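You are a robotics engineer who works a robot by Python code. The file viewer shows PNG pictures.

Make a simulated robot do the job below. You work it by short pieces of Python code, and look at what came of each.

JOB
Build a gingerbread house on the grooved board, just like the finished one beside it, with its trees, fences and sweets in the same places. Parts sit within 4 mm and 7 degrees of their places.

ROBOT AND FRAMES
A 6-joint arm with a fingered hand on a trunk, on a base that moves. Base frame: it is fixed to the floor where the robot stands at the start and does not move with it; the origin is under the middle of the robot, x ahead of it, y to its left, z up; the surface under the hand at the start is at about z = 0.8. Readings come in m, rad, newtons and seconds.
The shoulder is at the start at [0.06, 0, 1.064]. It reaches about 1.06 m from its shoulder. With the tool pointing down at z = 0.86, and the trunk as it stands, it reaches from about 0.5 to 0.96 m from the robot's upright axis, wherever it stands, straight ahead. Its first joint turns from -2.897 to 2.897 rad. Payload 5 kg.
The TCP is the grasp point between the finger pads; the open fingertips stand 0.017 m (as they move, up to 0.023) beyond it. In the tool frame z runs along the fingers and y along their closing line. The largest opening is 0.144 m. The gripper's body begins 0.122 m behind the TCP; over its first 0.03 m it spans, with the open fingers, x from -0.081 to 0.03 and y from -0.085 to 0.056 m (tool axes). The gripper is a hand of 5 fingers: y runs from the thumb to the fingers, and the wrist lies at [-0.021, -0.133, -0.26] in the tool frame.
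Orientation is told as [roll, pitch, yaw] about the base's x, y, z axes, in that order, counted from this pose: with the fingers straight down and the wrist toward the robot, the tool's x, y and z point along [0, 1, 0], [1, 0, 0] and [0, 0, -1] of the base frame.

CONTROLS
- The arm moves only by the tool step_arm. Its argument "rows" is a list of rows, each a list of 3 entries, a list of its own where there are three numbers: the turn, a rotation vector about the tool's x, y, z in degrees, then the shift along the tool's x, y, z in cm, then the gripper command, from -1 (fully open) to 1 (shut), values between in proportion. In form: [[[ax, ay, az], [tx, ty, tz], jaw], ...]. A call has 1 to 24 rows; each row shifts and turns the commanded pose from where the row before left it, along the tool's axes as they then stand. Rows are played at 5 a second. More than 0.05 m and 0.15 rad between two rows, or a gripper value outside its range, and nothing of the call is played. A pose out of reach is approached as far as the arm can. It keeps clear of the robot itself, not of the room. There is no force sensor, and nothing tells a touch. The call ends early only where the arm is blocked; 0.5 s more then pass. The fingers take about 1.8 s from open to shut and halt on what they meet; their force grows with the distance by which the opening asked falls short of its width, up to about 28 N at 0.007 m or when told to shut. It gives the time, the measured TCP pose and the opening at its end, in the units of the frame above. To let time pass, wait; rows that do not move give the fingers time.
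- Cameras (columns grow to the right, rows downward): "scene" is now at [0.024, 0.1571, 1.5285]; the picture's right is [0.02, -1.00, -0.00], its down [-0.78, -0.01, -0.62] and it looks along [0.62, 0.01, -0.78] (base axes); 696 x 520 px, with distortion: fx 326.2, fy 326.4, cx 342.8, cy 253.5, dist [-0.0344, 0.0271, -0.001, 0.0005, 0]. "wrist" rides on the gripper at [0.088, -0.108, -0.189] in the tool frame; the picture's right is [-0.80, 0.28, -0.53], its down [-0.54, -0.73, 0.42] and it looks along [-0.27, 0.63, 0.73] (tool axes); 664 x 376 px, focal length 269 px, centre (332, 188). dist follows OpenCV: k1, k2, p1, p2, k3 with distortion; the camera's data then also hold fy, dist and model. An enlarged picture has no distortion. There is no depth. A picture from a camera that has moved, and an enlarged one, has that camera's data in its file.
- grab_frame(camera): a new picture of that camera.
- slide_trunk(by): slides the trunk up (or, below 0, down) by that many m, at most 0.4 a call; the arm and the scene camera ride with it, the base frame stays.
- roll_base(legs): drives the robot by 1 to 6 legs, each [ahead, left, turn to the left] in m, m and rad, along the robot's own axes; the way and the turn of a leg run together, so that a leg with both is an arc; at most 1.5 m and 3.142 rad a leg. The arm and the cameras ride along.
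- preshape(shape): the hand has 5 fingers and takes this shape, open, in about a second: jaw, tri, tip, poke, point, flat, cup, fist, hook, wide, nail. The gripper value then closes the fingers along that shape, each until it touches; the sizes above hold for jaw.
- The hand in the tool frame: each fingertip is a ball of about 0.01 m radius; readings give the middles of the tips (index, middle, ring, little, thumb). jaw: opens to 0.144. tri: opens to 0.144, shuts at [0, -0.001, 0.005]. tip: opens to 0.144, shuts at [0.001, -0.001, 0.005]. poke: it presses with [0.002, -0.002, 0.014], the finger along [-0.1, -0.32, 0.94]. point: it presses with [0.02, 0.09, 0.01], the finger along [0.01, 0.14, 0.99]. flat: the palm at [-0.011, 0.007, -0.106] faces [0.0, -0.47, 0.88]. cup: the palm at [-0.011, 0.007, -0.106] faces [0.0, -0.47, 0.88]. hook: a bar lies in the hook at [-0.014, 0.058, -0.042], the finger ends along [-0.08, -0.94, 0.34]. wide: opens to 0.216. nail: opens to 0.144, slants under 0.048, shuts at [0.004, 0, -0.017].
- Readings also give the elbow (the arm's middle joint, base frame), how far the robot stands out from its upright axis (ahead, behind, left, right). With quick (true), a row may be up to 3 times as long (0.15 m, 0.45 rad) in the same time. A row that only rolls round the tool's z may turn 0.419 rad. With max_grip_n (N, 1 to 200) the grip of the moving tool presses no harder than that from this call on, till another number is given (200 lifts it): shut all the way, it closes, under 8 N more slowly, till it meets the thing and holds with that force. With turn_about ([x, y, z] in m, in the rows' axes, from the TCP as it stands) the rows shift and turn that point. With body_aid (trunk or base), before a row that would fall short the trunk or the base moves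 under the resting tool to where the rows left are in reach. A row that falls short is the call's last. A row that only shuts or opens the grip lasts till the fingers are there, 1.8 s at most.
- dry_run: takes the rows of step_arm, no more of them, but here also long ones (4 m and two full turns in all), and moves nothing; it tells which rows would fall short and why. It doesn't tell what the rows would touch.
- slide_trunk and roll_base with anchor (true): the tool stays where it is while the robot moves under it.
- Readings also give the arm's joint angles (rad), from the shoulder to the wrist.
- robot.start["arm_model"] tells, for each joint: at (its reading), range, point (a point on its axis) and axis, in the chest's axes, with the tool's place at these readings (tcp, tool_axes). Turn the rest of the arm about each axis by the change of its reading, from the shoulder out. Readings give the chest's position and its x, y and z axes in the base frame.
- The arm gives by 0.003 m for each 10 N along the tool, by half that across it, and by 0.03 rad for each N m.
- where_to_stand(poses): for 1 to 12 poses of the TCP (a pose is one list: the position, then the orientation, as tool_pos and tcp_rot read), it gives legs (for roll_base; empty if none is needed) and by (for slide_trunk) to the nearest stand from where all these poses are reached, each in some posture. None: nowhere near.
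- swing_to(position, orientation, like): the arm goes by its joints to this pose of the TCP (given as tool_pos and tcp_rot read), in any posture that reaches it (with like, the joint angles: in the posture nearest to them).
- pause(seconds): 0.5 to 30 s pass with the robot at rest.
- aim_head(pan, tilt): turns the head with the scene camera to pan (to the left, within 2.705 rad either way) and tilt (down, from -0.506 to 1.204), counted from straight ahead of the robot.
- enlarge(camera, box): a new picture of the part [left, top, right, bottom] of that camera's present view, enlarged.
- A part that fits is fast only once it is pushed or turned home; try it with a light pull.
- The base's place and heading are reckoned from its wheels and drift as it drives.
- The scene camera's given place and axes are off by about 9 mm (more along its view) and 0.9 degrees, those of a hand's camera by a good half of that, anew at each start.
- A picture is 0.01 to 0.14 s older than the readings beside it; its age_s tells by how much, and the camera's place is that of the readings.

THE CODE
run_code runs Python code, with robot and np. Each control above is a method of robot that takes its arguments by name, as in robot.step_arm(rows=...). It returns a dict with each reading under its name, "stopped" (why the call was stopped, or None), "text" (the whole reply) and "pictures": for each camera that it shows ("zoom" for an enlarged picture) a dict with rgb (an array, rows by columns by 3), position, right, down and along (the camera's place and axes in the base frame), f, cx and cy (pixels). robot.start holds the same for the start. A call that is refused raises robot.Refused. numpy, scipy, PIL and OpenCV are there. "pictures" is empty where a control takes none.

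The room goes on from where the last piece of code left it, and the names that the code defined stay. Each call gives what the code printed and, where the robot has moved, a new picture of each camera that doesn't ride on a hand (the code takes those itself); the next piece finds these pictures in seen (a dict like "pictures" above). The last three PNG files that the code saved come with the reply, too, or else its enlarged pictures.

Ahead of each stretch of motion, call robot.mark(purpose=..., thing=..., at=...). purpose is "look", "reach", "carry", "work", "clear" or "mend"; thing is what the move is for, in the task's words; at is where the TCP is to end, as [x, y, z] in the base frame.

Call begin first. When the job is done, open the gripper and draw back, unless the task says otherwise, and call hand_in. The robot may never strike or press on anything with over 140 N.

Request:
begin()

```text
The code runs in /workdir/runs/start0.
t: 0.0
tool_pos: [0.4546, -0.2471, 1.033]
tcp_rot: [0.001, 0.001, 0.0]
width: 0.1435
shape: jaw
fingertips: [[0.0087, 0.0816, 0.0046], [-0.0158, 0.0817, 0.0051], [-0.0389, 0.0832, -0.0007], [-0.0613, 0.0799, -0.0262], [0.0001, -0.0827, 0.003]]
joint angles: [0.796, -0.161, 0.0, 2.138, 0.405, 0.922, -1.417]
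elbow: [0.0495, 0.012, 1.4192]
trunk travel left (down, up): [-0.473, 0.117]
robot x, y, heading: [-0.0048, 0.0029, 0.0]
stands out: [0.563, 0.319, 0.319, 0.335]
chest position: [-0.0004, 0.0006, 1.0639]
chest axes: [[1.0, 0.0, -0.0003], [0.0, 1.0, 0.0002], [0.0003, -0.0002, 1.0]]
head pan, tilt: [0.019, 0.901]
at 0 s; pictures: scene
```

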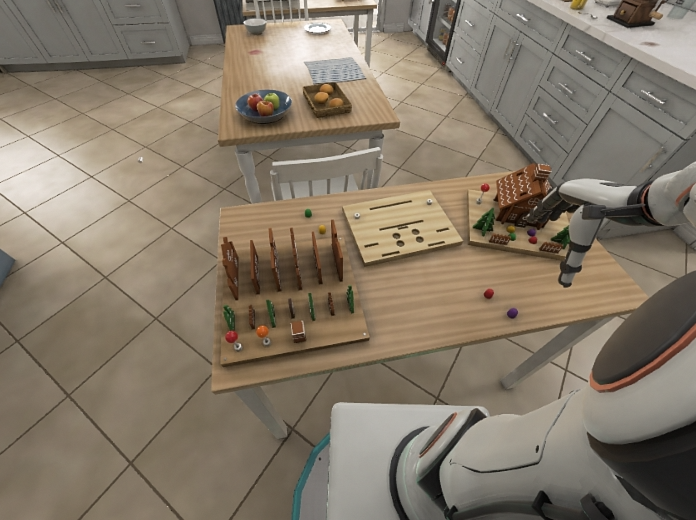

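```python
from PIL import Image
import cv2, json
print(robot.start.keys())
print(robot.start['text'])
print(robot.start['arm_model'])
p=robot.start['pictures']['scene']
print({k:v for k,v in p.items() if k!='rgb'})
Z={}
for n,b in dict(rack=[205,200,385,380],board=[335,175,475,280],model=[455,150,595,270]).items():
    r=robot.enlarge(camera='scene',box=b)
    z=r['pictures']['zoom'];Z[n]=z
    print(n,z['rgb'].shape,{k:v for k,v in z.items() if k!='rgb'})
    Image.fromarray(z['rgb']).save(n+'.png')
```

```text
dict_keys(['stopped', 'text', 't', 'tool_pos', 'tcp_rot', 'width', 'shape', 'fingertips', 'joint angles', 'elbow', 'trunk travel left (down, up)', 'robot x, y, heading', 'stands out', 'chest position', 'chest axes', 'head pan, tilt', 'pictures', 'arm_model'])
t: 0.0
tool_pos: [0.4546, -0.2471, 1.033]
tcp_rot: [0.001, 0.001, 0.0]
width: 0.1435
shape: jaw
fingertips: [[0.0087, 0.0816, 0.0046], [-0.0158, 0.0817, 0.0051], [-0.0389, 0.0832, -0.0007], [-0.0613, 0.0799, -0.0262], [0.0001, -0.0827, 0.003]]
joint angles: [0.796, -0.161, 0.0, 2.138, 0.405, 0.922, -1.417]
elbow: [0.0495, 0.012, 1.4192]
trunk travel left (down, up): [-0.473, 0.117]
robot x, y, heading: [-0.0048, 0.0029, 0.0]
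stands out: [0.563, 0.319, 0.319, 0.335]
chest position: [-0.0004, 0.0006, 1.0639]
chest axes: [[1.0, 0.0, -0.0003], [0.0, 1.0, 0.0002], [0.0003, -0.0002, 1.0]]
head pan, tilt: [0.019, 0.901]
{'at': [0.79622, -0.16022, 0.0, 2.13838, 0.40544, 0.92223, -1.41808], 'range': [[-2.86234, 2.86234], [-1.46608, 2.05949], [0.0, 0.0], [0.03491, 2.56563], [-2.86234, 2.86234], [-2.86234, 2.86234], [-3.00197, 3.00197]], 'point': [[0.0597, 0.0001, -0.1714], [0.0597, 0.0002, 0.0003], [0.0478, 0.0123, 0.105], [0.0471, 0.0129, 0.3557], [0.1423, -0.0843, 0.3397], [0.3215, -0.2674, 0.2292], [0.3636, -0.2674, 0.1733]], 'axis': [[0.0003, -0.0002, -1.0], [0.7147, 0.6994, 0.0001], [0.0, 0.0, 0.0], [0.7147, 0.6994, 0.0001], [0.6423, -0.6563, -0.3959], [0.9845, 0.1316, 0.1157], [0.602, -0.0005, -0.7985]], 'slides': [False, False, False, False, False, False, False], 'tcp': [0.4549, -0.2463, -0.031], 'tool_axes': [[0.0002, 1.0, -0.0005], [1.0, -0.0002, 0.0002], [0.0002, -0.0005, -1.0]]}
{'position': array([0.024 , 0.1571, 1.5285]), 'right': array([ 1.870e-02, -9.998e-01, -2.000e-04]), 'down': array([-0.7834, -0.0146, -0.6214]), 'along': array([ 0.6212,  0.0118, -0.7835]), 'f': 326.2, 'cx': 342.8, 'cy': 253.5, 'fy': 326.4, 'dist': array([-0.0344,  0.0271, -0.001 ,  0.0005,  0.    ]), 'model': 'radial', 'age_s': 0.102}
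rack (517, 696, 3) {'position': array([0.024 , 0.1571, 1.5285]), 'right': array([ 1.870e-02, -9.998e-01, -2.000e-04]), 'down': array([-0.7834, -0.0146, -0.6214]), 'along': array([ 0.6212,  0.0118, -0.7835]), 'f': 929.4, 'cx': 485.7, 'cy': 153.1, 'age_s': 0.102}
board (517, 696, 3) {'position': array([0.024 , 0.1571, 1.5285]), 'right': array([ 1.870e-02, -9.998e-01, -2.000e-04]), 'down': array([-0.7834, -0.0146, -0.6214]), 'along': array([ 0.6212,  0.0118, -0.7835]), 'f': 1600.2, 'cx': 41.1, 'cy': 386.5, 'age_s': 0.102}
model (517, 696, 3) {'position': array([0.024 , 0.1571, 1.5285]), 'right': array([ 1.870e-02, -9.998e-01, -2.000e-04]), 'down': array([-0.7834, -0.0146, -0.6214]), 'along': array([ 0.6212,  0.0118, -0.7835]), 'f': 1393.7, 'cx': -436.7, 'cy': 445.0, 'age_s': 0.102}
at 0 s; pictures: rack.png, board.png, model.png
```

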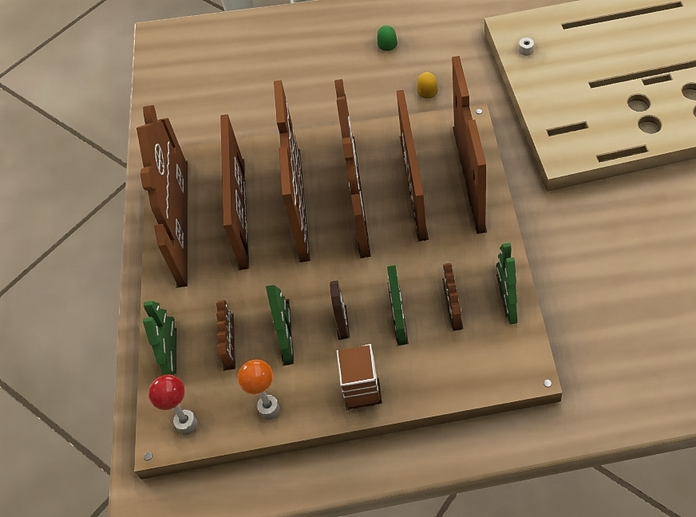

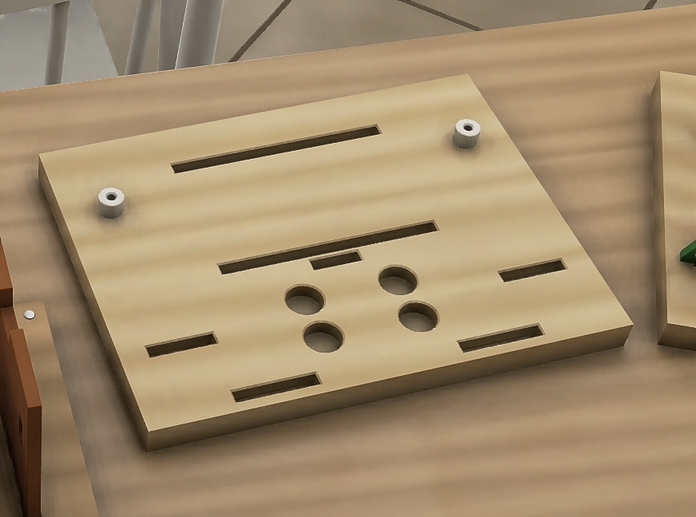

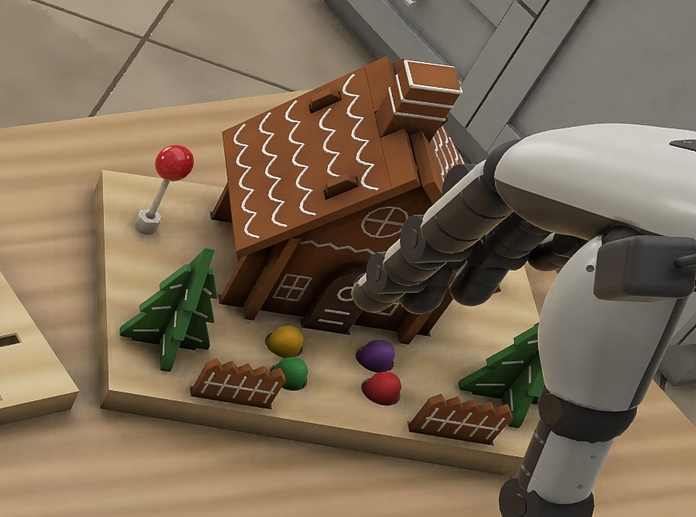

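```python
def zoom(n,b,cam='scene'):
    r=robot.enlarge(camera=cam,box=b)
    z=r['pictures']['zoom'];Z[n]=z
    Image.fromarray(z['rgb']).save(n+'.png')
    return z
zoom('r1',[210,225,300,305]);zoom('r2',[275,215,365,295]);zoom('r3',[215,290,315,360])
```

```text
at 0 s; pictures: r1.png, r2.png, r3.png
```

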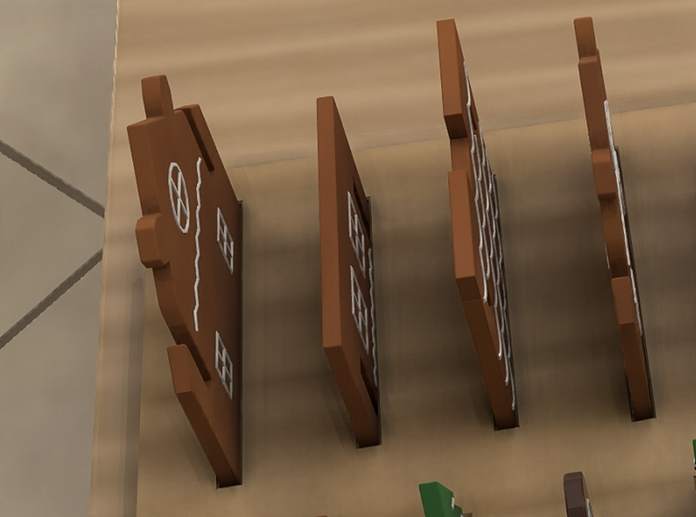

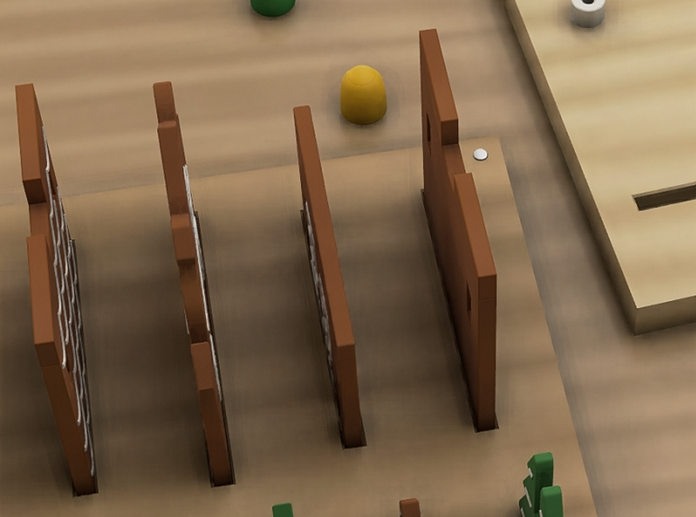

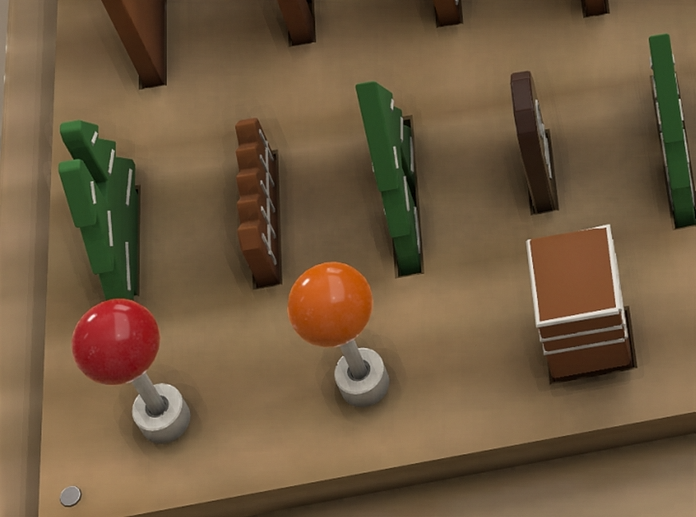

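```python
zoom('m1',[480,155,570,230]);zoom('m2',[465,200,575,265])
r=robot.grab_frame(camera='wrist');w=r['pictures']['wrist'];Image.fromarray(w['rgb']).save('w.png');print({k:v for k,v in w.items() if k!='rgb'})
```

```text
{'position': array([ 0.3471, -0.1575,  1.2207]), 'right': array([ 0.2831, -0.7971,  0.5333]), 'down': array([-0.7256, -0.5417, -0.4243]), 'along': array([ 0.6271, -0.2669, -0.7318]), 'f': 268.8, 'cx': 332.0, 'cy': 188.0, 'age_s': 0.13}
at 0 s; pictures: m1.png, m2.png, w.png
```

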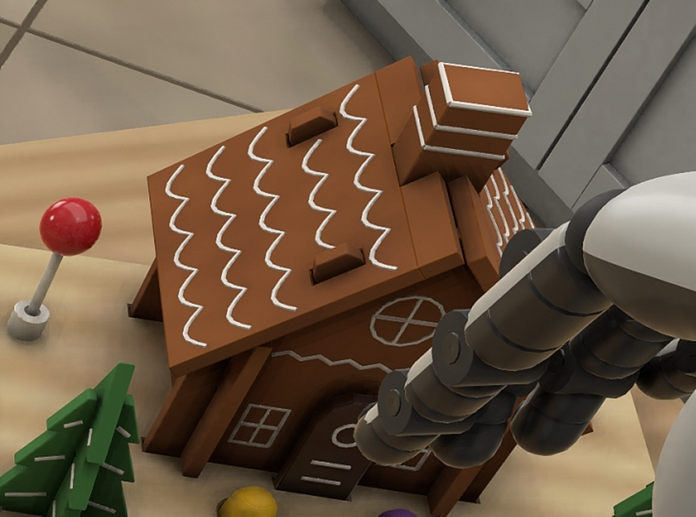

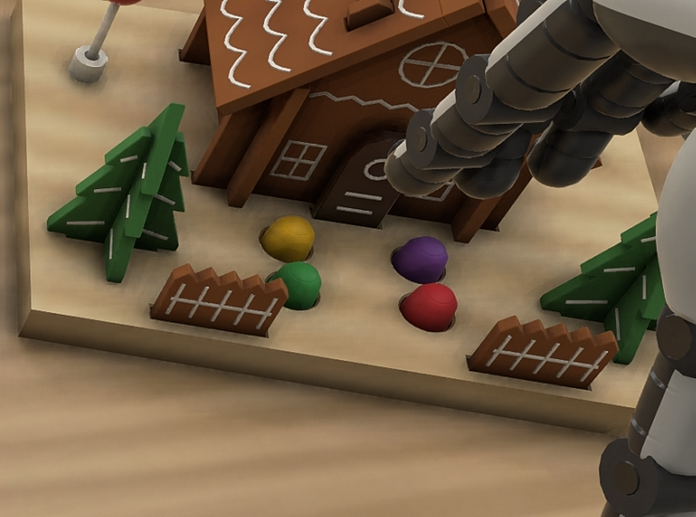

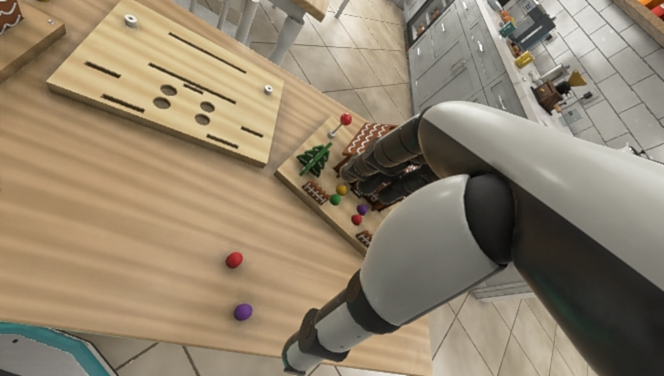

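```python
import time, os
lib = r'''
import numpy as np, cv2, pickle, time
from PIL import Image, ImageDraw
from scipy.spatial.transform import Rotation as Rot, Slerp
from scipy.optimize import least_squares
np.set_printoptions(precision=4,suppress=True,linewidth=160)
R0=np.array([[0,1,0],[1,0,0],[0,0,-1.]]).T
def rpy2R(rpy): return Rot.from_euler('xyz',rpy).as_matrix()@R0
def R2rpy(R): return Rot.from_matrix(R@R0.T).as_euler('xyz')
def Rz(a): return Rot.from_euler('z',a,degrees=True).as_matrix()
def Rx(a): return Rot.from_euler('x',a,degrees=True).as_matrix()
def Ry(a): return Rot.from_euler('y',a,degrees=True).as_matrix()
def rv(v): return Rot.from_rotvec(v).as_matrix()
def ortho(M):
    u,s,vt=np.linalg.svd(M); return u@vt
def camR(p): return ortho(np.array([p['right'],p['down'],p['along']]).T)
def save(img,n): Image.fromarray(np.ascontiguousarray(img)).save(n if n.endswith('.png') else n+'.png')
'''
open('lib.py','w').write(lib); exec(lib)
t0=time.time()
r=robot.enlarge(camera='scene',box=[335,175,451,261]);z=r['pictures']['zoom'];print(r.keys(),r['text'],z['rgb'].shape,z['f'],z['cx'],z['cy'],time.time()-t0)
r=robot.enlarge(camera='wrist',box=[100,20,210,82]);z=r['pictures']['zoom'];print(z['rgb'].shape,z['f'],z['cx'],z['cy'],time.time()-t0)
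r=robot.grab_frame(camera='scene');print(r.keys(),r['text'])
print(os.cpu_count())
```

```text
dict_keys(['stopped', 'text', '5.98 times; it has an f, cx and cy of its own', 'pictures']) 5.98 times; it has an f, cx and cy of its own (517, 696, 3) 1949.9 46.6 471.1 1.6581127643585205
(376, 664, 3) 1622.5 1400.4 1015.0 2.392001152038574
dict_keys(['stopped', 'text', 'taken', 'pictures']) taken
2
at 0 s; pictures: 011_zoom.png, 012_zoom.png
```

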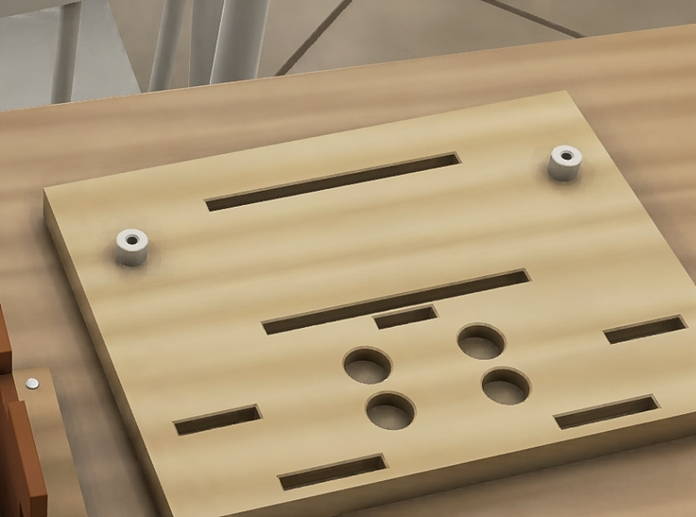

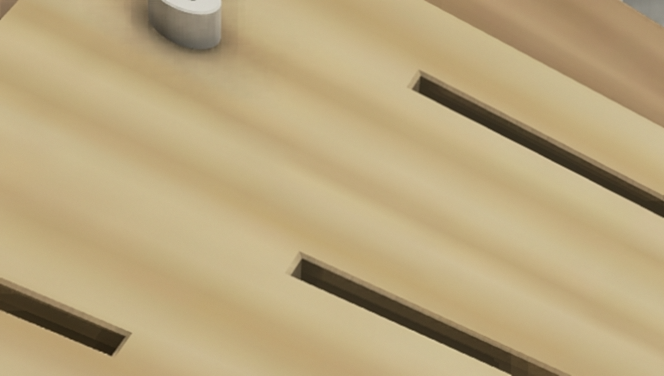

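```python
lib2 = r'''
SH={}
def hires(name,cam,box,mag=6):
    """mosaic in one undistorted virtual camera; box in px of the plain picture"""
    W,H=(696,520) if cam=='scene' else (664,376)
    f0=326.2 if cam=='scene' else 268.8
    tw,th=W/mag,H/mag
    l,t,r_,b=box
    nx=max(1,int(np.ceil((r_-l-4)/(tw-6)))); ny=max(1,int(np.ceil((b-t-4)/(th-6))))
    xs=np.linspace(l,r_-tw,nx) if nx>1 else [(l+r_-tw)/2]
    ys=np.linspace(t,b-th,ny) if ny>1 else [(t+b-th)/2]
    tiles=[]
    for y in ys:
        for x in xs:
            x=min(max(x,0),W-tw);y=min(max(y,0),H-th)
            tiles.append(robot.enlarge(camera=cam,box=[int(round(x)),int(round(y)),int(round(x+tw)),int(round(y+th))])['pictures']['zoom'])
    F=f0*mag
    u0=min((0-z['cx'])/z['f'] for z in tiles);u1=max((z['rgb'].shape[1]-z['cx'])/z['f'] for z in tiles)
    v0=min((0-z['cy'])/z['f'] for z in tiles);v1=max((z['rgb'].shape[0]-z['cy'])/z['f'] for z in tiles)
    cx,cy=-u0*F,-v0*F; Wd,Hd=int((u1-u0)*F),int((v1-v0)*F)
    out=np.zeros((Hd,Wd,3),np.float32);wt=np.zeros((Hd,Wd),np.float32)
    for z in tiles:
        s=F/z['f']
        # pixel centres at +0.5
        M=np.array([[s,0,cx-s*z['cx']+0.5*s-0.5],[0,s,cy-s*z['cy']+0.5*s-0.5]])
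        h,w=z['rgb'].shape[:2]
        yy,xx=np.mgrid[0:h,0:w]; m=np.minimum(np.minimum(xx+0.1,w-0.9-xx),np.minimum(yy+0.1,h-0.9-yy)).astype(np.float32)**2
        a=cv2.warpAffine(z['rgb'].astype(np.float32),M,(Wd,Hd),flags=cv2.INTER_CUBIC,borderMode=cv2.BORDER_REPLICATE); mm=cv2.warpAffine(m,M,(Wd,Hd))
        out+=a*mm[...,None];wt+=mm
    img=np.clip(out/np.maximum(wt,1e-6)[...,None],0,255).astype(np.uint8)
    z=tiles[0]
    S=dict(name=name,cam=cam,rgb=img,f=F,cx=cx,cy=cy,pos=np.array(z['position']),R=camR(z),state=dict(ST))
    SH[name]=S; pickle.dump(S,open('shot_'+name+'.pkl','wb'))
    return S
ST={}
LOG=[]
def upd(r):
    for k,v in r.items():
        if k not in('pictures','arm_model'): ST[k]=v
    ST['p']=np.array(r['tool_pos']);ST['R']=rpy2R(r['tcp_rot']); LOG.append(dict(ST))
    return r
def crop(S,box,scale=1,name='c',pts=None,grid=None,lines=None,gain=1.0):
    l,t,r_,b=[int(v) for v in box]
    im=Image.fromarray(S['rgb']).crop((l,t,r_,b))
    if gain!=1.0: im=Image.fromarray((255*(np.array(im)/255.)**(1/gain)).astype(np.uint8))
    im=im.resize((int((r_-l)*scale),int((b-t)*scale)),Image.BICUBIC)
    d=ImageDraw.Draw(im)
    if grid:
        for x in range((l//grid+1)*grid,r_,grid):
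            d.line([((x-l)*scale,0),((x-l)*scale,6)],fill=(0,255,255)); d.text(((x-l)*scale+2,6),str(x),fill=(0,255,255))
        for y in range((t//grid+1)*grid,b,grid):
            d.line([(0,(y-t)*scale),(6,(y-t)*scale)],fill=(0,255,255)); d.text((8,(y-t)*scale-5),str(y),fill=(0,255,255))
    if lines is not None:
        for L in lines:
            d.line([((x-l)*scale-0.5,(y-t)*scale-0.5) for x,y in L],fill=(0,255,255),width=1)
    if pts is not None:
        for x,y in pts:
            X,Y=(x-l)*scale-0.5,(y-t)*scale-0.5
            d.line([(X-4,Y),(X+4,Y)],fill=(255,0,255));d.line([(X,Y-4),(X,Y+4)],fill=(255,0,255))
    if name: im.save(name+'.png')
    return im
'''
open('lib2.py','w').write(lib2); exec(lib2)
upd(robot.start)
t0=time.time()
S0=hires('s0','scene',[205,150,640,400]); print(S0['rgb'].shape,time.time()-t0)
W0=hires('w0','wrist',[0,0,440,330],mag=5); print(W0['rgb'].shape,time.time()-t0)
crop(S0,[0,0,S0['rgb'].shape[1],S0['rgb'].shape[0]],0.5,'a',grid=200)
crop(W0,[0,0,W0['rgb'].shape[1],W0['rgb'].shape[0]],0.55,'b',grid=200)
```

```text
(1514, 2644, 3) 28.94192409515381
(1650, 2203, 3) 53.36769127845764
at 0 s; pictures: a.png, b.png
```

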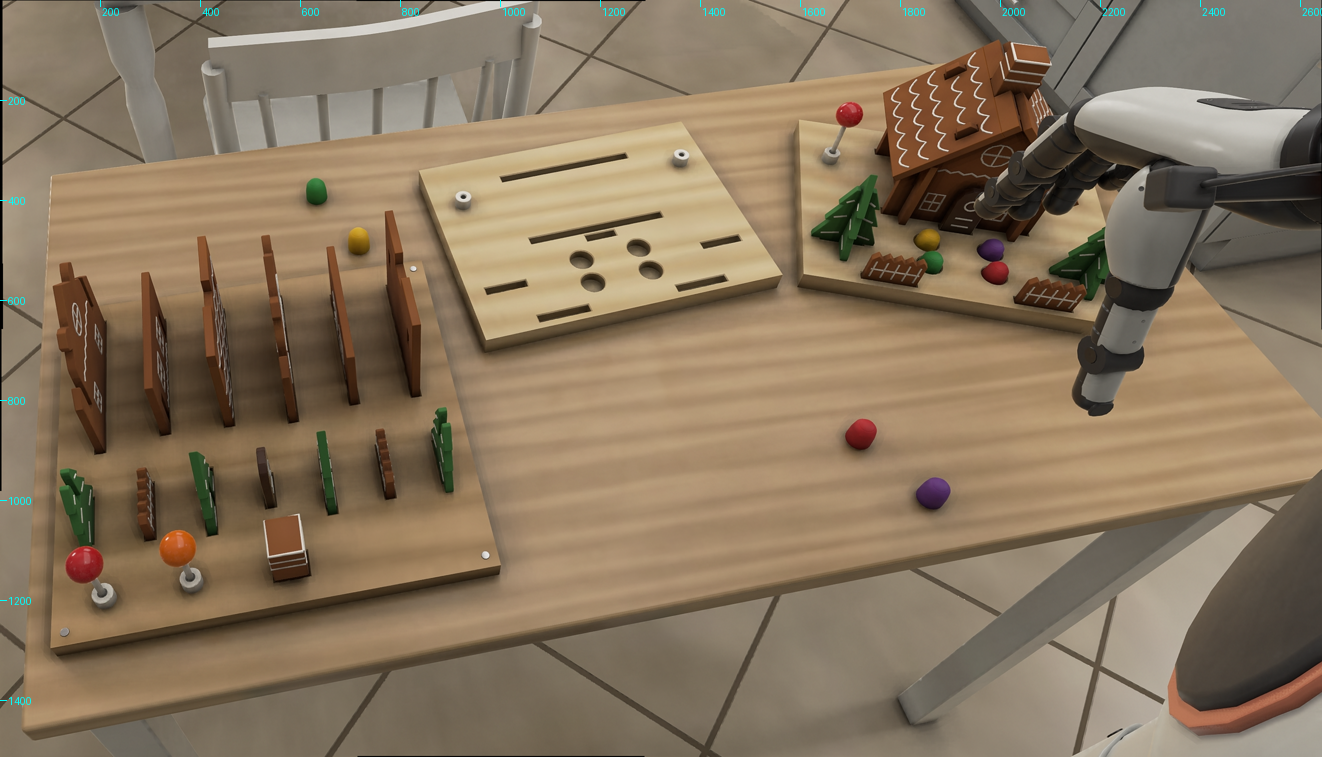

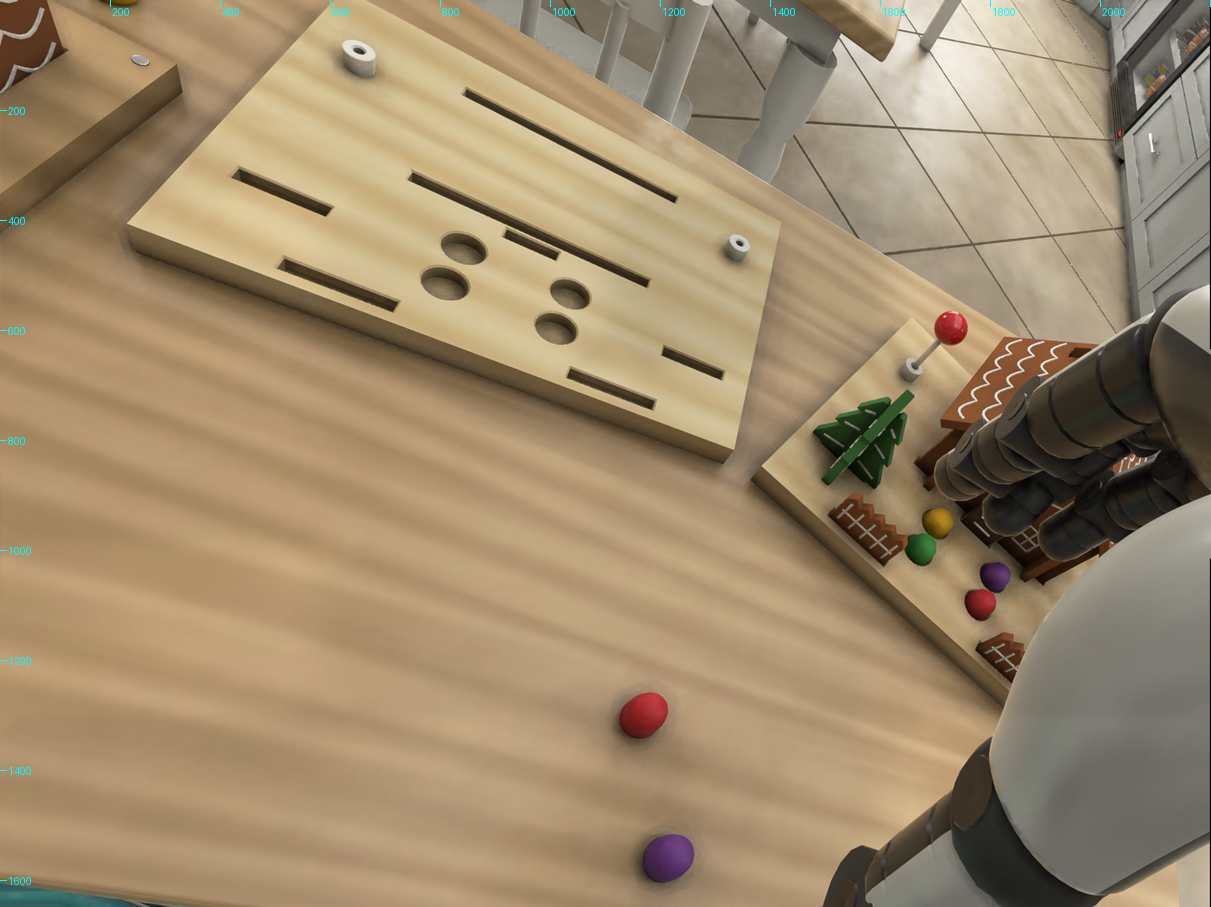

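```python
lib3 = r'''
def sheet(S,pts,name='c',half=16,scale=6,cols=6,gain=1.0):
    """pts: dict name->(u,v); continuous px coords (pixel centre = +0.5)"""
    n=len(pts);rows=(n+cols-1)//cols;w=2*half*scale
    out=Image.new('RGB',(min(cols,n)*(w+4),rows*(w+4)),(255,255,255))
    for i,(k,(u,v)) in enumerate(pts.items()):
        M=np.array([[1/scale,0,u-half+0.5/scale-0.5],[0,1/scale,v-half+0.5/scale-0.5]])
        a=cv2.warpAffine(S['rgb'],M,(w,w),flags=cv2.INTER_CUBIC|cv2.WARP_INVERSE_MAP)
        if gain!=1.0: a=(255*(a/255.)**(1/gain)).astype(np.uint8)
        im=Image.fromarray(a);d=ImageDraw.Draw(im);c=w//2
        for s in(-1,1):
            d.line([(c+s*4,c),(c+s*14,c)],fill=(255,0,255));d.line([(c,c+s*4),(c,c+s*14)],fill=(255,0,255))
        d.point([(c,c)],fill=(255,0,255))
        d.text((2,2),k,fill=(0,255,255))
        out.paste(im,((i%cols)*(w+4),(i//cols)*(w+4)))
    out.save(name+'.png')
'''
open('lib3.py','w').write(lib3); exec(lib3)
OBS={}
OBS['s0']=dict(bBL=(838,341),bBR=(1363,245),bFR=(1563,547),bFL=(972,684),sL=(926,394),sR=(1363,310),hBL=(1162,519),hBR=(1277,494),hFL=(1186,565),hFR=(1302,539),scBR=(826,537),rBR=(844,523),mBL=(1598,241),mFL=(1600,546),mlol=(1698,229),gR=(1722,867),gP=(1866,986))
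OBS['w0']={k:(u/0.55,v/0.55) for k,(u,v) in dict(bBR=(781,222),bFR=(734,449),bFL=(127,224),sL=(358,50),sR=(739,243),hBL=(464,247),hBR=(570,294),hFL=(445,283),hFR=(556,328),scBR=(140,60),rBR=(177,65),mBL=(912,318),mFL=(763,467),mlol=(951,327),gR=(644,715),gP=(668,858)).items()}
sheet(S0,OBS['s0'],'a',half=28,scale=4)
sheet(W0,OBS['w0'],'b',half=56,scale=2)
```

```text
at 0 s; pictures: a.png, b.png
```

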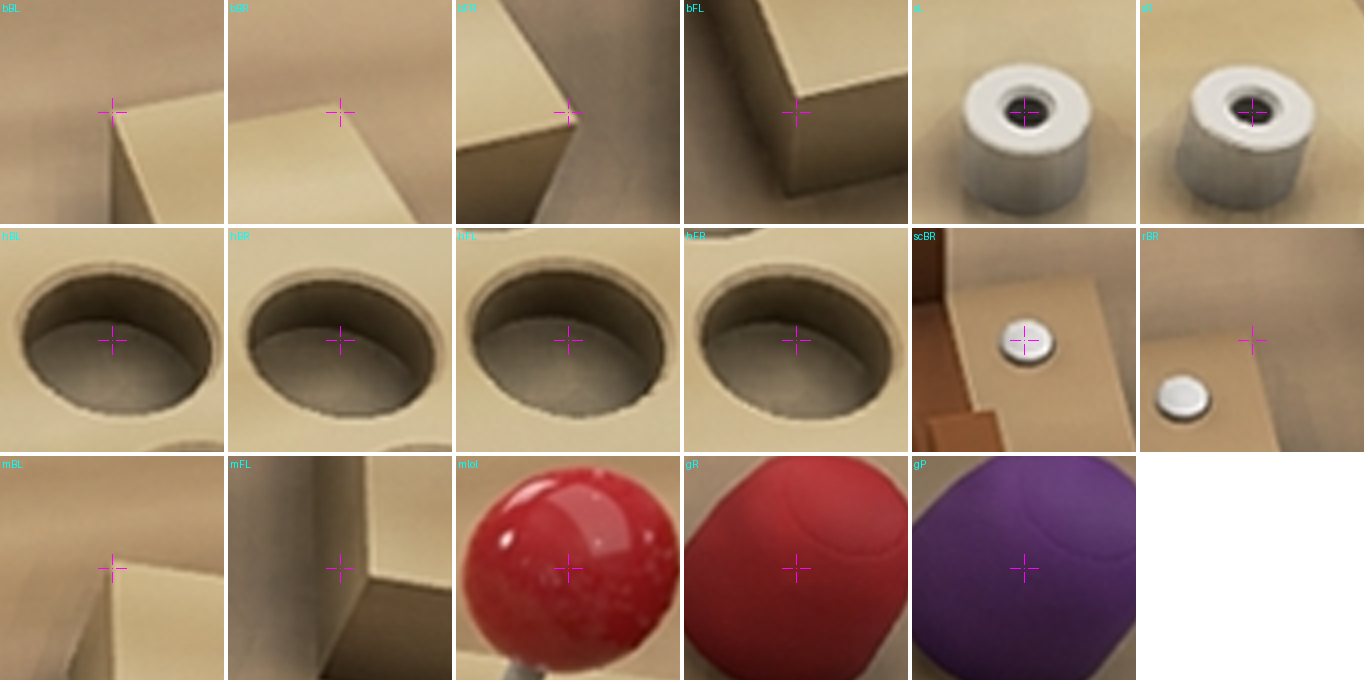

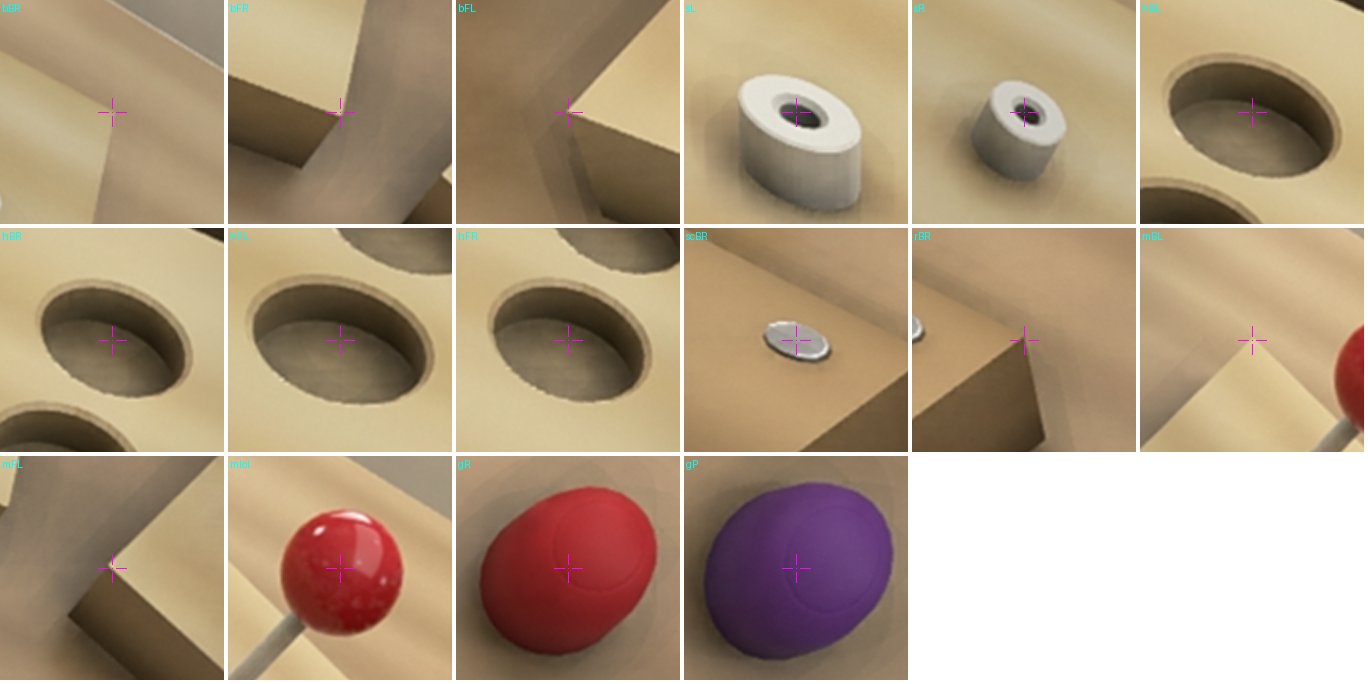

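```python
OBS['s0']=dict(bBL=(837.5,340.5),bBR=(1363,242.3),bFR=(1565.5,549.5),bFL=(972.5,680.5),sL=(926.7,393),sR=(1363.3,309),hBL=(1163.4,518.8),hBR=(1277.5,494.8),hFL=(1186.1,564.3),hFR=(1302.1,539.1),scBR=(826.7,537),rBR=(843.5,521.7),mBL=(1598,239.3),mFL=(1607.5,548.5),mlol=(1698.7,229.5))
d=dict(bBR=(.5,-1),bFR=(.5,2),bFL=(-.5,-.5),sL=(2,.5),sR=(2,.5),hBL=(0,2),hBR=(.7,-.7),hFL=(0,-.2),hFR=(.7,.2),scBR=(.5,0),rBR=(0,-1.5),mBL=(.5,-.5),mFL=(-1.5,-1),mlol=(1,2))
OBS['w0']={k:(OBS['w0'][k][0]+v[0],OBS['w0'][k][1]+v[1]) for k,v in d.items()}
lib4=r'''
CAL=dict(scene=np.zeros(6),wrist=np.zeros(6)); DS={}
def campose(S,cal=None,ds=None):
    c=(cal or CAL)[S['cam']]
    R=S['R']@rv(c[3:]); p=S['pos']+S['R']@c[:3]
    d=(DS if ds is None else ds).get(S['name'])
    if d is not None:
        R=rv(d[3:])@R; p=p+d[:3]
    return p,R
def proj(S,P,cal=None,ds=None):
    p,R=campose(S,cal,ds); q=(np.asarray(P,float)-p)@R
    return np.stack([S['cx']+S['f']*q[...,0]/q[...,2],S['cy']+S['f']*q[...,1]/q[...,2]],-1)
def ray(S,uv):
    p,R=campose(S); uv=np.asarray(uv,float)
    d=np.stack([(uv[...,0]-S['cx'])/S['f'],(uv[...,1]-S['cy'])/S['f'],np.ones(uv.shape[:-1])],-1)@R.T
    return p,d/np.linalg.norm(d,axis=-1,keepdims=True)
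def onplane(S,uv,P0,n):
    p,d=ray(S,uv); n=np.asarray(n,float); t=((np.asarray(P0)-p)@n)/(d@n); return p+d*np.asarray(t)[...,None]
def onz(S,uv,z): return onplane(S,uv,[0,0,z],[0,0,1])
def tri(obs):
    A=np.zeros((3,3));b=np.zeros(3);rs=[]
    for S,uv in obs:
        p,d=ray(S,uv);M=np.eye(3)-np.outer(d,d);A+=M;b+=M@p;rs.append((p,M))
    X=np.linalg.solve(A,b); return X,max(np.linalg.norm(M@(X-p)) for p,M in rs)
def rect(S,O,ex,ey,xr,yr,res=0.0004):
    """orthophoto of the plane O+x*ex+y*ey; x to the right, y up"""
    xs=np.arange(xr[0],xr[1],res)+res/2;ys=np.arange(yr[1],yr[0],-res)-res/2
    X,Y=np.meshgrid(xs,ys);P=np.asarray(O)+X[...,None]*np.asarray(ex)+Y[...,None]*np.asarray(ey)
    uv=proj(S,P).astype(np.float32)-0.5
    return cv2.remap(S['rgb'],uv[...,0],uv[...,1],cv2.INTER_CUBIC)
def showrect(img,xr,yr,res,name=None,step=10,gain=1.0,lines=None,full=False):
    if gain!=1.0: img=(255*(img/255.)**(1/gain)).astype(np.uint8)
    im=Image.fromarray(img);d=ImageDraw.Draw(im,'RGBA')
    for x in range(int(np.ceil(xr[0]*1000/step))*step,int(xr[1]*1000)+1,step):
        u=(x/1000-xr[0])/res-0.5; d.line([(u,0),(u,6)],fill=(0,255,255)); d.text((u+2,6),str(x),fill=(0,255,255))
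        if full: d.line([(u,0),(u,im.size[1])],fill=(0,255,255,60))
    for y in range(int(np.ceil(yr[0]*1000/step))*step,int(yr[1]*1000)+1,step):
        v=(yr[1]-y/1000)/res-0.5; d.line([(0,v),(6,v)],fill=(0,255,255)); d.text((8,v-5),str(y),fill=(0,255,255))
        if full: d.line([(0,v),(im.size[0],v)],fill=(0,255,255,60))
    if lines is not None:
        for L in lines: d.line([((x-xr[0])/res-0.5,(yr[1]-y)/res-0.5) for x,y in L],fill=(255,0,255,200))
    if name: im.save(name+'.png')
    return im
'''
open('lib4.py','w').write(lib4); exec(lib4)
for k in OBS['w0']:
    print(k,*tri([(S0,OBS['s0'][k]),(W0,OBS['w0'][k])]))
libba=r'''
def BA(extra=None,verbose=True,sp=0.0003,sr=0.0006):
    global CAL,DS,PT
    names=sorted({k for s in OBS for k in OBS[s]}); shots=list(OBS)
    X0=[]
    for k in names:
        if k in PT: X0.append(PT[k]); continue
        ob=[(SH[s],OBS[s][k]) for s in shots if k in OBS[s]]
        X0.append(tri(ob)[0] if len(ob)>1 else onz(*ob[0],0.82))
    x0=np.concatenate([CAL['scene'],CAL['wrist']]+[DS.get(s,np.zeros(6)) for s in shots]+X0)
    ns=len(shots)
    def un(x):
        return dict(scene=x[:6],wrist=x[6:12]),{s:x[12+6*i:18+6*i] for i,s in enumerate(shots)},dict(zip(names,x[12+6*ns:].reshape(-1,3)))
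    def res(x,parts=False):
        cal,ds,P=un(x);r=[];rr={}
        for s in shots:
            ks=list(OBS[s]); e=proj(SH[s],np.array([P[k] for k in ks]),cal,ds)-np.array([OBS[s][k] for k in ks]); rr[s]=dict(zip(ks,e))
            r.append(e.ravel()/0.7); r.append(ds[s]/np.array([sp]*3+[sr]*3))
        r.append(cal['scene']/np.array([.005,.005,.008,.009,.009,.009])); r.append(cal['wrist']/np.array([.003,.003,.005,.005,.005,.005]))
        if extra: r.append(np.array(extra(P,cal,ds),float).ravel())
        return rr if parts else np.concatenate(r)
    o=least_squares(res,x0,x_scale=1e-3,loss='soft_l1',f_scale=2.0)
    CAL,DS,PT=un(o.x)
    cov=np.linalg.pinv(o.jac.T@o.jac); sd=un(np.sqrt(np.diag(cov)))
    if verbose:
        print('cost',o.cost,'n',len(o.fun)-len(o.x))
        for c in CAL: print(c,CAL[c]*1000,'+-',sd[0][c]*1000)
        rr=res(o.x,True)
        for s in shots:
            print(s,'rms %.2f'%np.sqrt(np.mean(np.square(list(rr[s].values())))),'ds',DS[s]*1000,{k:np.round(v,1).tolist() for k,v in rr[s].items() if np.abs(v).max()>1.8})
    return sd
'''
open('libba.py','w').write(libba); exec(libba)
PT={}
def extra(P,cal,ds):
    r=[]
    top=['bBL','bBR','bFR','bFL','hBL','hBR','hFL','hFR','mBL','mFL']
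    z=np.mean([P[k][2] for k in top]); r+=[(P[k][2]-z)/0.0001 for k in top]
    r.append((P['sL'][2]-P['sR'][2])/0.0001)
    r+=list((P['bBL']+P['bFR']-P['bBR']-P['bFL'])[:2]/0.0002)
    r.append((np.linalg.norm(P['bBL']-P['bFR'])-np.linalg.norm(P['bBR']-P['bFL']))/0.0002)
    return r
sd=BA(extra)
for k in PT: print(k,PT[k],sd[2][k]*1000)
print(np.linalg.norm(PT['bBL']-PT['bBR']),np.linalg.norm(PT['bBL']-PT['bFL']))
```

```text
bBR [ 0.8346 -0.1049  0.8457] 0.004301712351136078
bFR [ 0.6331 -0.1703  0.8347] 0.005761392371489411
bFL [0.5498 0.1098 0.8361] 0.0055417446053375825
sL [0.7142 0.128  0.8506] 0.0050398889834881375
sR [ 0.7753 -0.0945  0.8534] 0.0048714762809332806
hBL [0.6462 0.0166 0.8372] 0.005386418503945849
hBR [ 0.6621 -0.0392  0.8376] 0.0053653351782463965
hFL [0.619  0.0085 0.8363] 0.005480921000641096
hFR [ 0.6354 -0.0474  0.8363] 0.005387581995798778
scBR [0.6319 0.1757 0.837 ] 0.005269337074496114
rBR [0.6427 0.168  0.8363] 0.005620899395627753
mBL [ 0.835  -0.2281  0.8491] 0.004124392088630722
mFL [ 0.6348 -0.1904  0.834 ] 0.005876008275803606
mlol [ 0.7694 -0.2435  0.9116] 0.004383558258894376
cost 8.63421846643336 n 27
scene [-0.8682 -9.4829 -0.1786 -2.2763  1.65   -7.7993] +- [4.2804 3.7607 6.2928 3.3293 3.7043 4.2948]
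wrist [-1.117   2.4172  0.0831  0.307   8.1998 -4.676 ] +- [2.8643 3.1089 4.8727 3.7324 2.9594 4.4667]
s0 rms 0.34 ds [ 0.0192  0.0035  0.0156 -0.0257  0.0096  0.0204] {}
w0 rms 0.22 ds [-0.0192 -0.0035 -0.0156 -0.1037 -0.0367  0.0082] {}
bBL [0.7699 0.1731 0.835 ] [9.0229 5.2033 8.281 ]
bBR [ 0.8548 -0.1078  0.835 ] [10.0506  4.1173  8.2819]
bFL [0.5539 0.1078 0.835 ] [6.0754 4.133  8.2806]
bFR [ 0.6388 -0.1731  0.835 ] [7.0216 3.8829 8.2808]
hBL [0.6524 0.015  0.835 ] [7.228  3.6861 8.2811]
hBR [ 0.6693 -0.0411  0.835 ] [7.4321 3.555  8.2811]
hFL [0.6244 0.0066 0.835 ] [6.8576 3.5768 8.2807]
hFR [ 0.6413 -0.0496  0.835 ] [7.0572 3.4747 8.2807]
mBL [ 0.8611 -0.2363  0.835 ] [10.1804  4.855   8.2819]
mFL [ 0.6402 -0.1932  0.835 ] [7.0497 4.0237 8.2811]
mlol [ 0.7979 -0.2535  0.8961] [9.4089 4.8535 7.6172]
rBR [0.6486 0.1674 0.833 ] [7.2863 4.8991 8.3853]
sL [0.722  0.1281 0.8463] [8.2023 4.6745 8.2211]
sR [ 0.7896 -0.0969  0.8463] [9.0794 3.904  8.221 ]
scBR [0.6374 0.1751 0.8337] [7.1526 4.9575 8.3718]
0.29343661380689035 0.2256650505615369
at 0 s; pictures: none, as the robot has not moved
```

```python
def boardframe():
    O=np.mean([PT[k] for k in['bBL','bBR','bFR','bFL']],0)
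    ex=(PT['bBR']+PT['bFR']-PT['bBL']-PT['bFL']);ex[2]=0;ex/=np.linalg.norm(ex)
    ey=np.cross([0,0,1],ex)
    return O,ex,ey
BO,Bx,By=boardframe();print(BO,Bx,By,np.degrees(np.arctan2(By[1],By[0])))
xr,yr=(-.155,.155),(-.12,.12)
showrect(rect(W0,BO,Bx,By,xr,yr,.00025),xr,yr,.00025,'a',full=True)
xr,yr=(-.6,.5),(.3,.95)
showrect(rect(S0,[0,0,0.833],[0,-1,0],[1,0,0],xr,yr,.0008),xr,yr,.0008,'b',step=50,full=True)
```

```text
[0.7044 0.     0.835 ] [ 0.2893 -0.9572  0.    ] [ 0.9572  0.2893 -0.    ] 16.816361323163463
at 0 s; pictures: a.png, b.png
```

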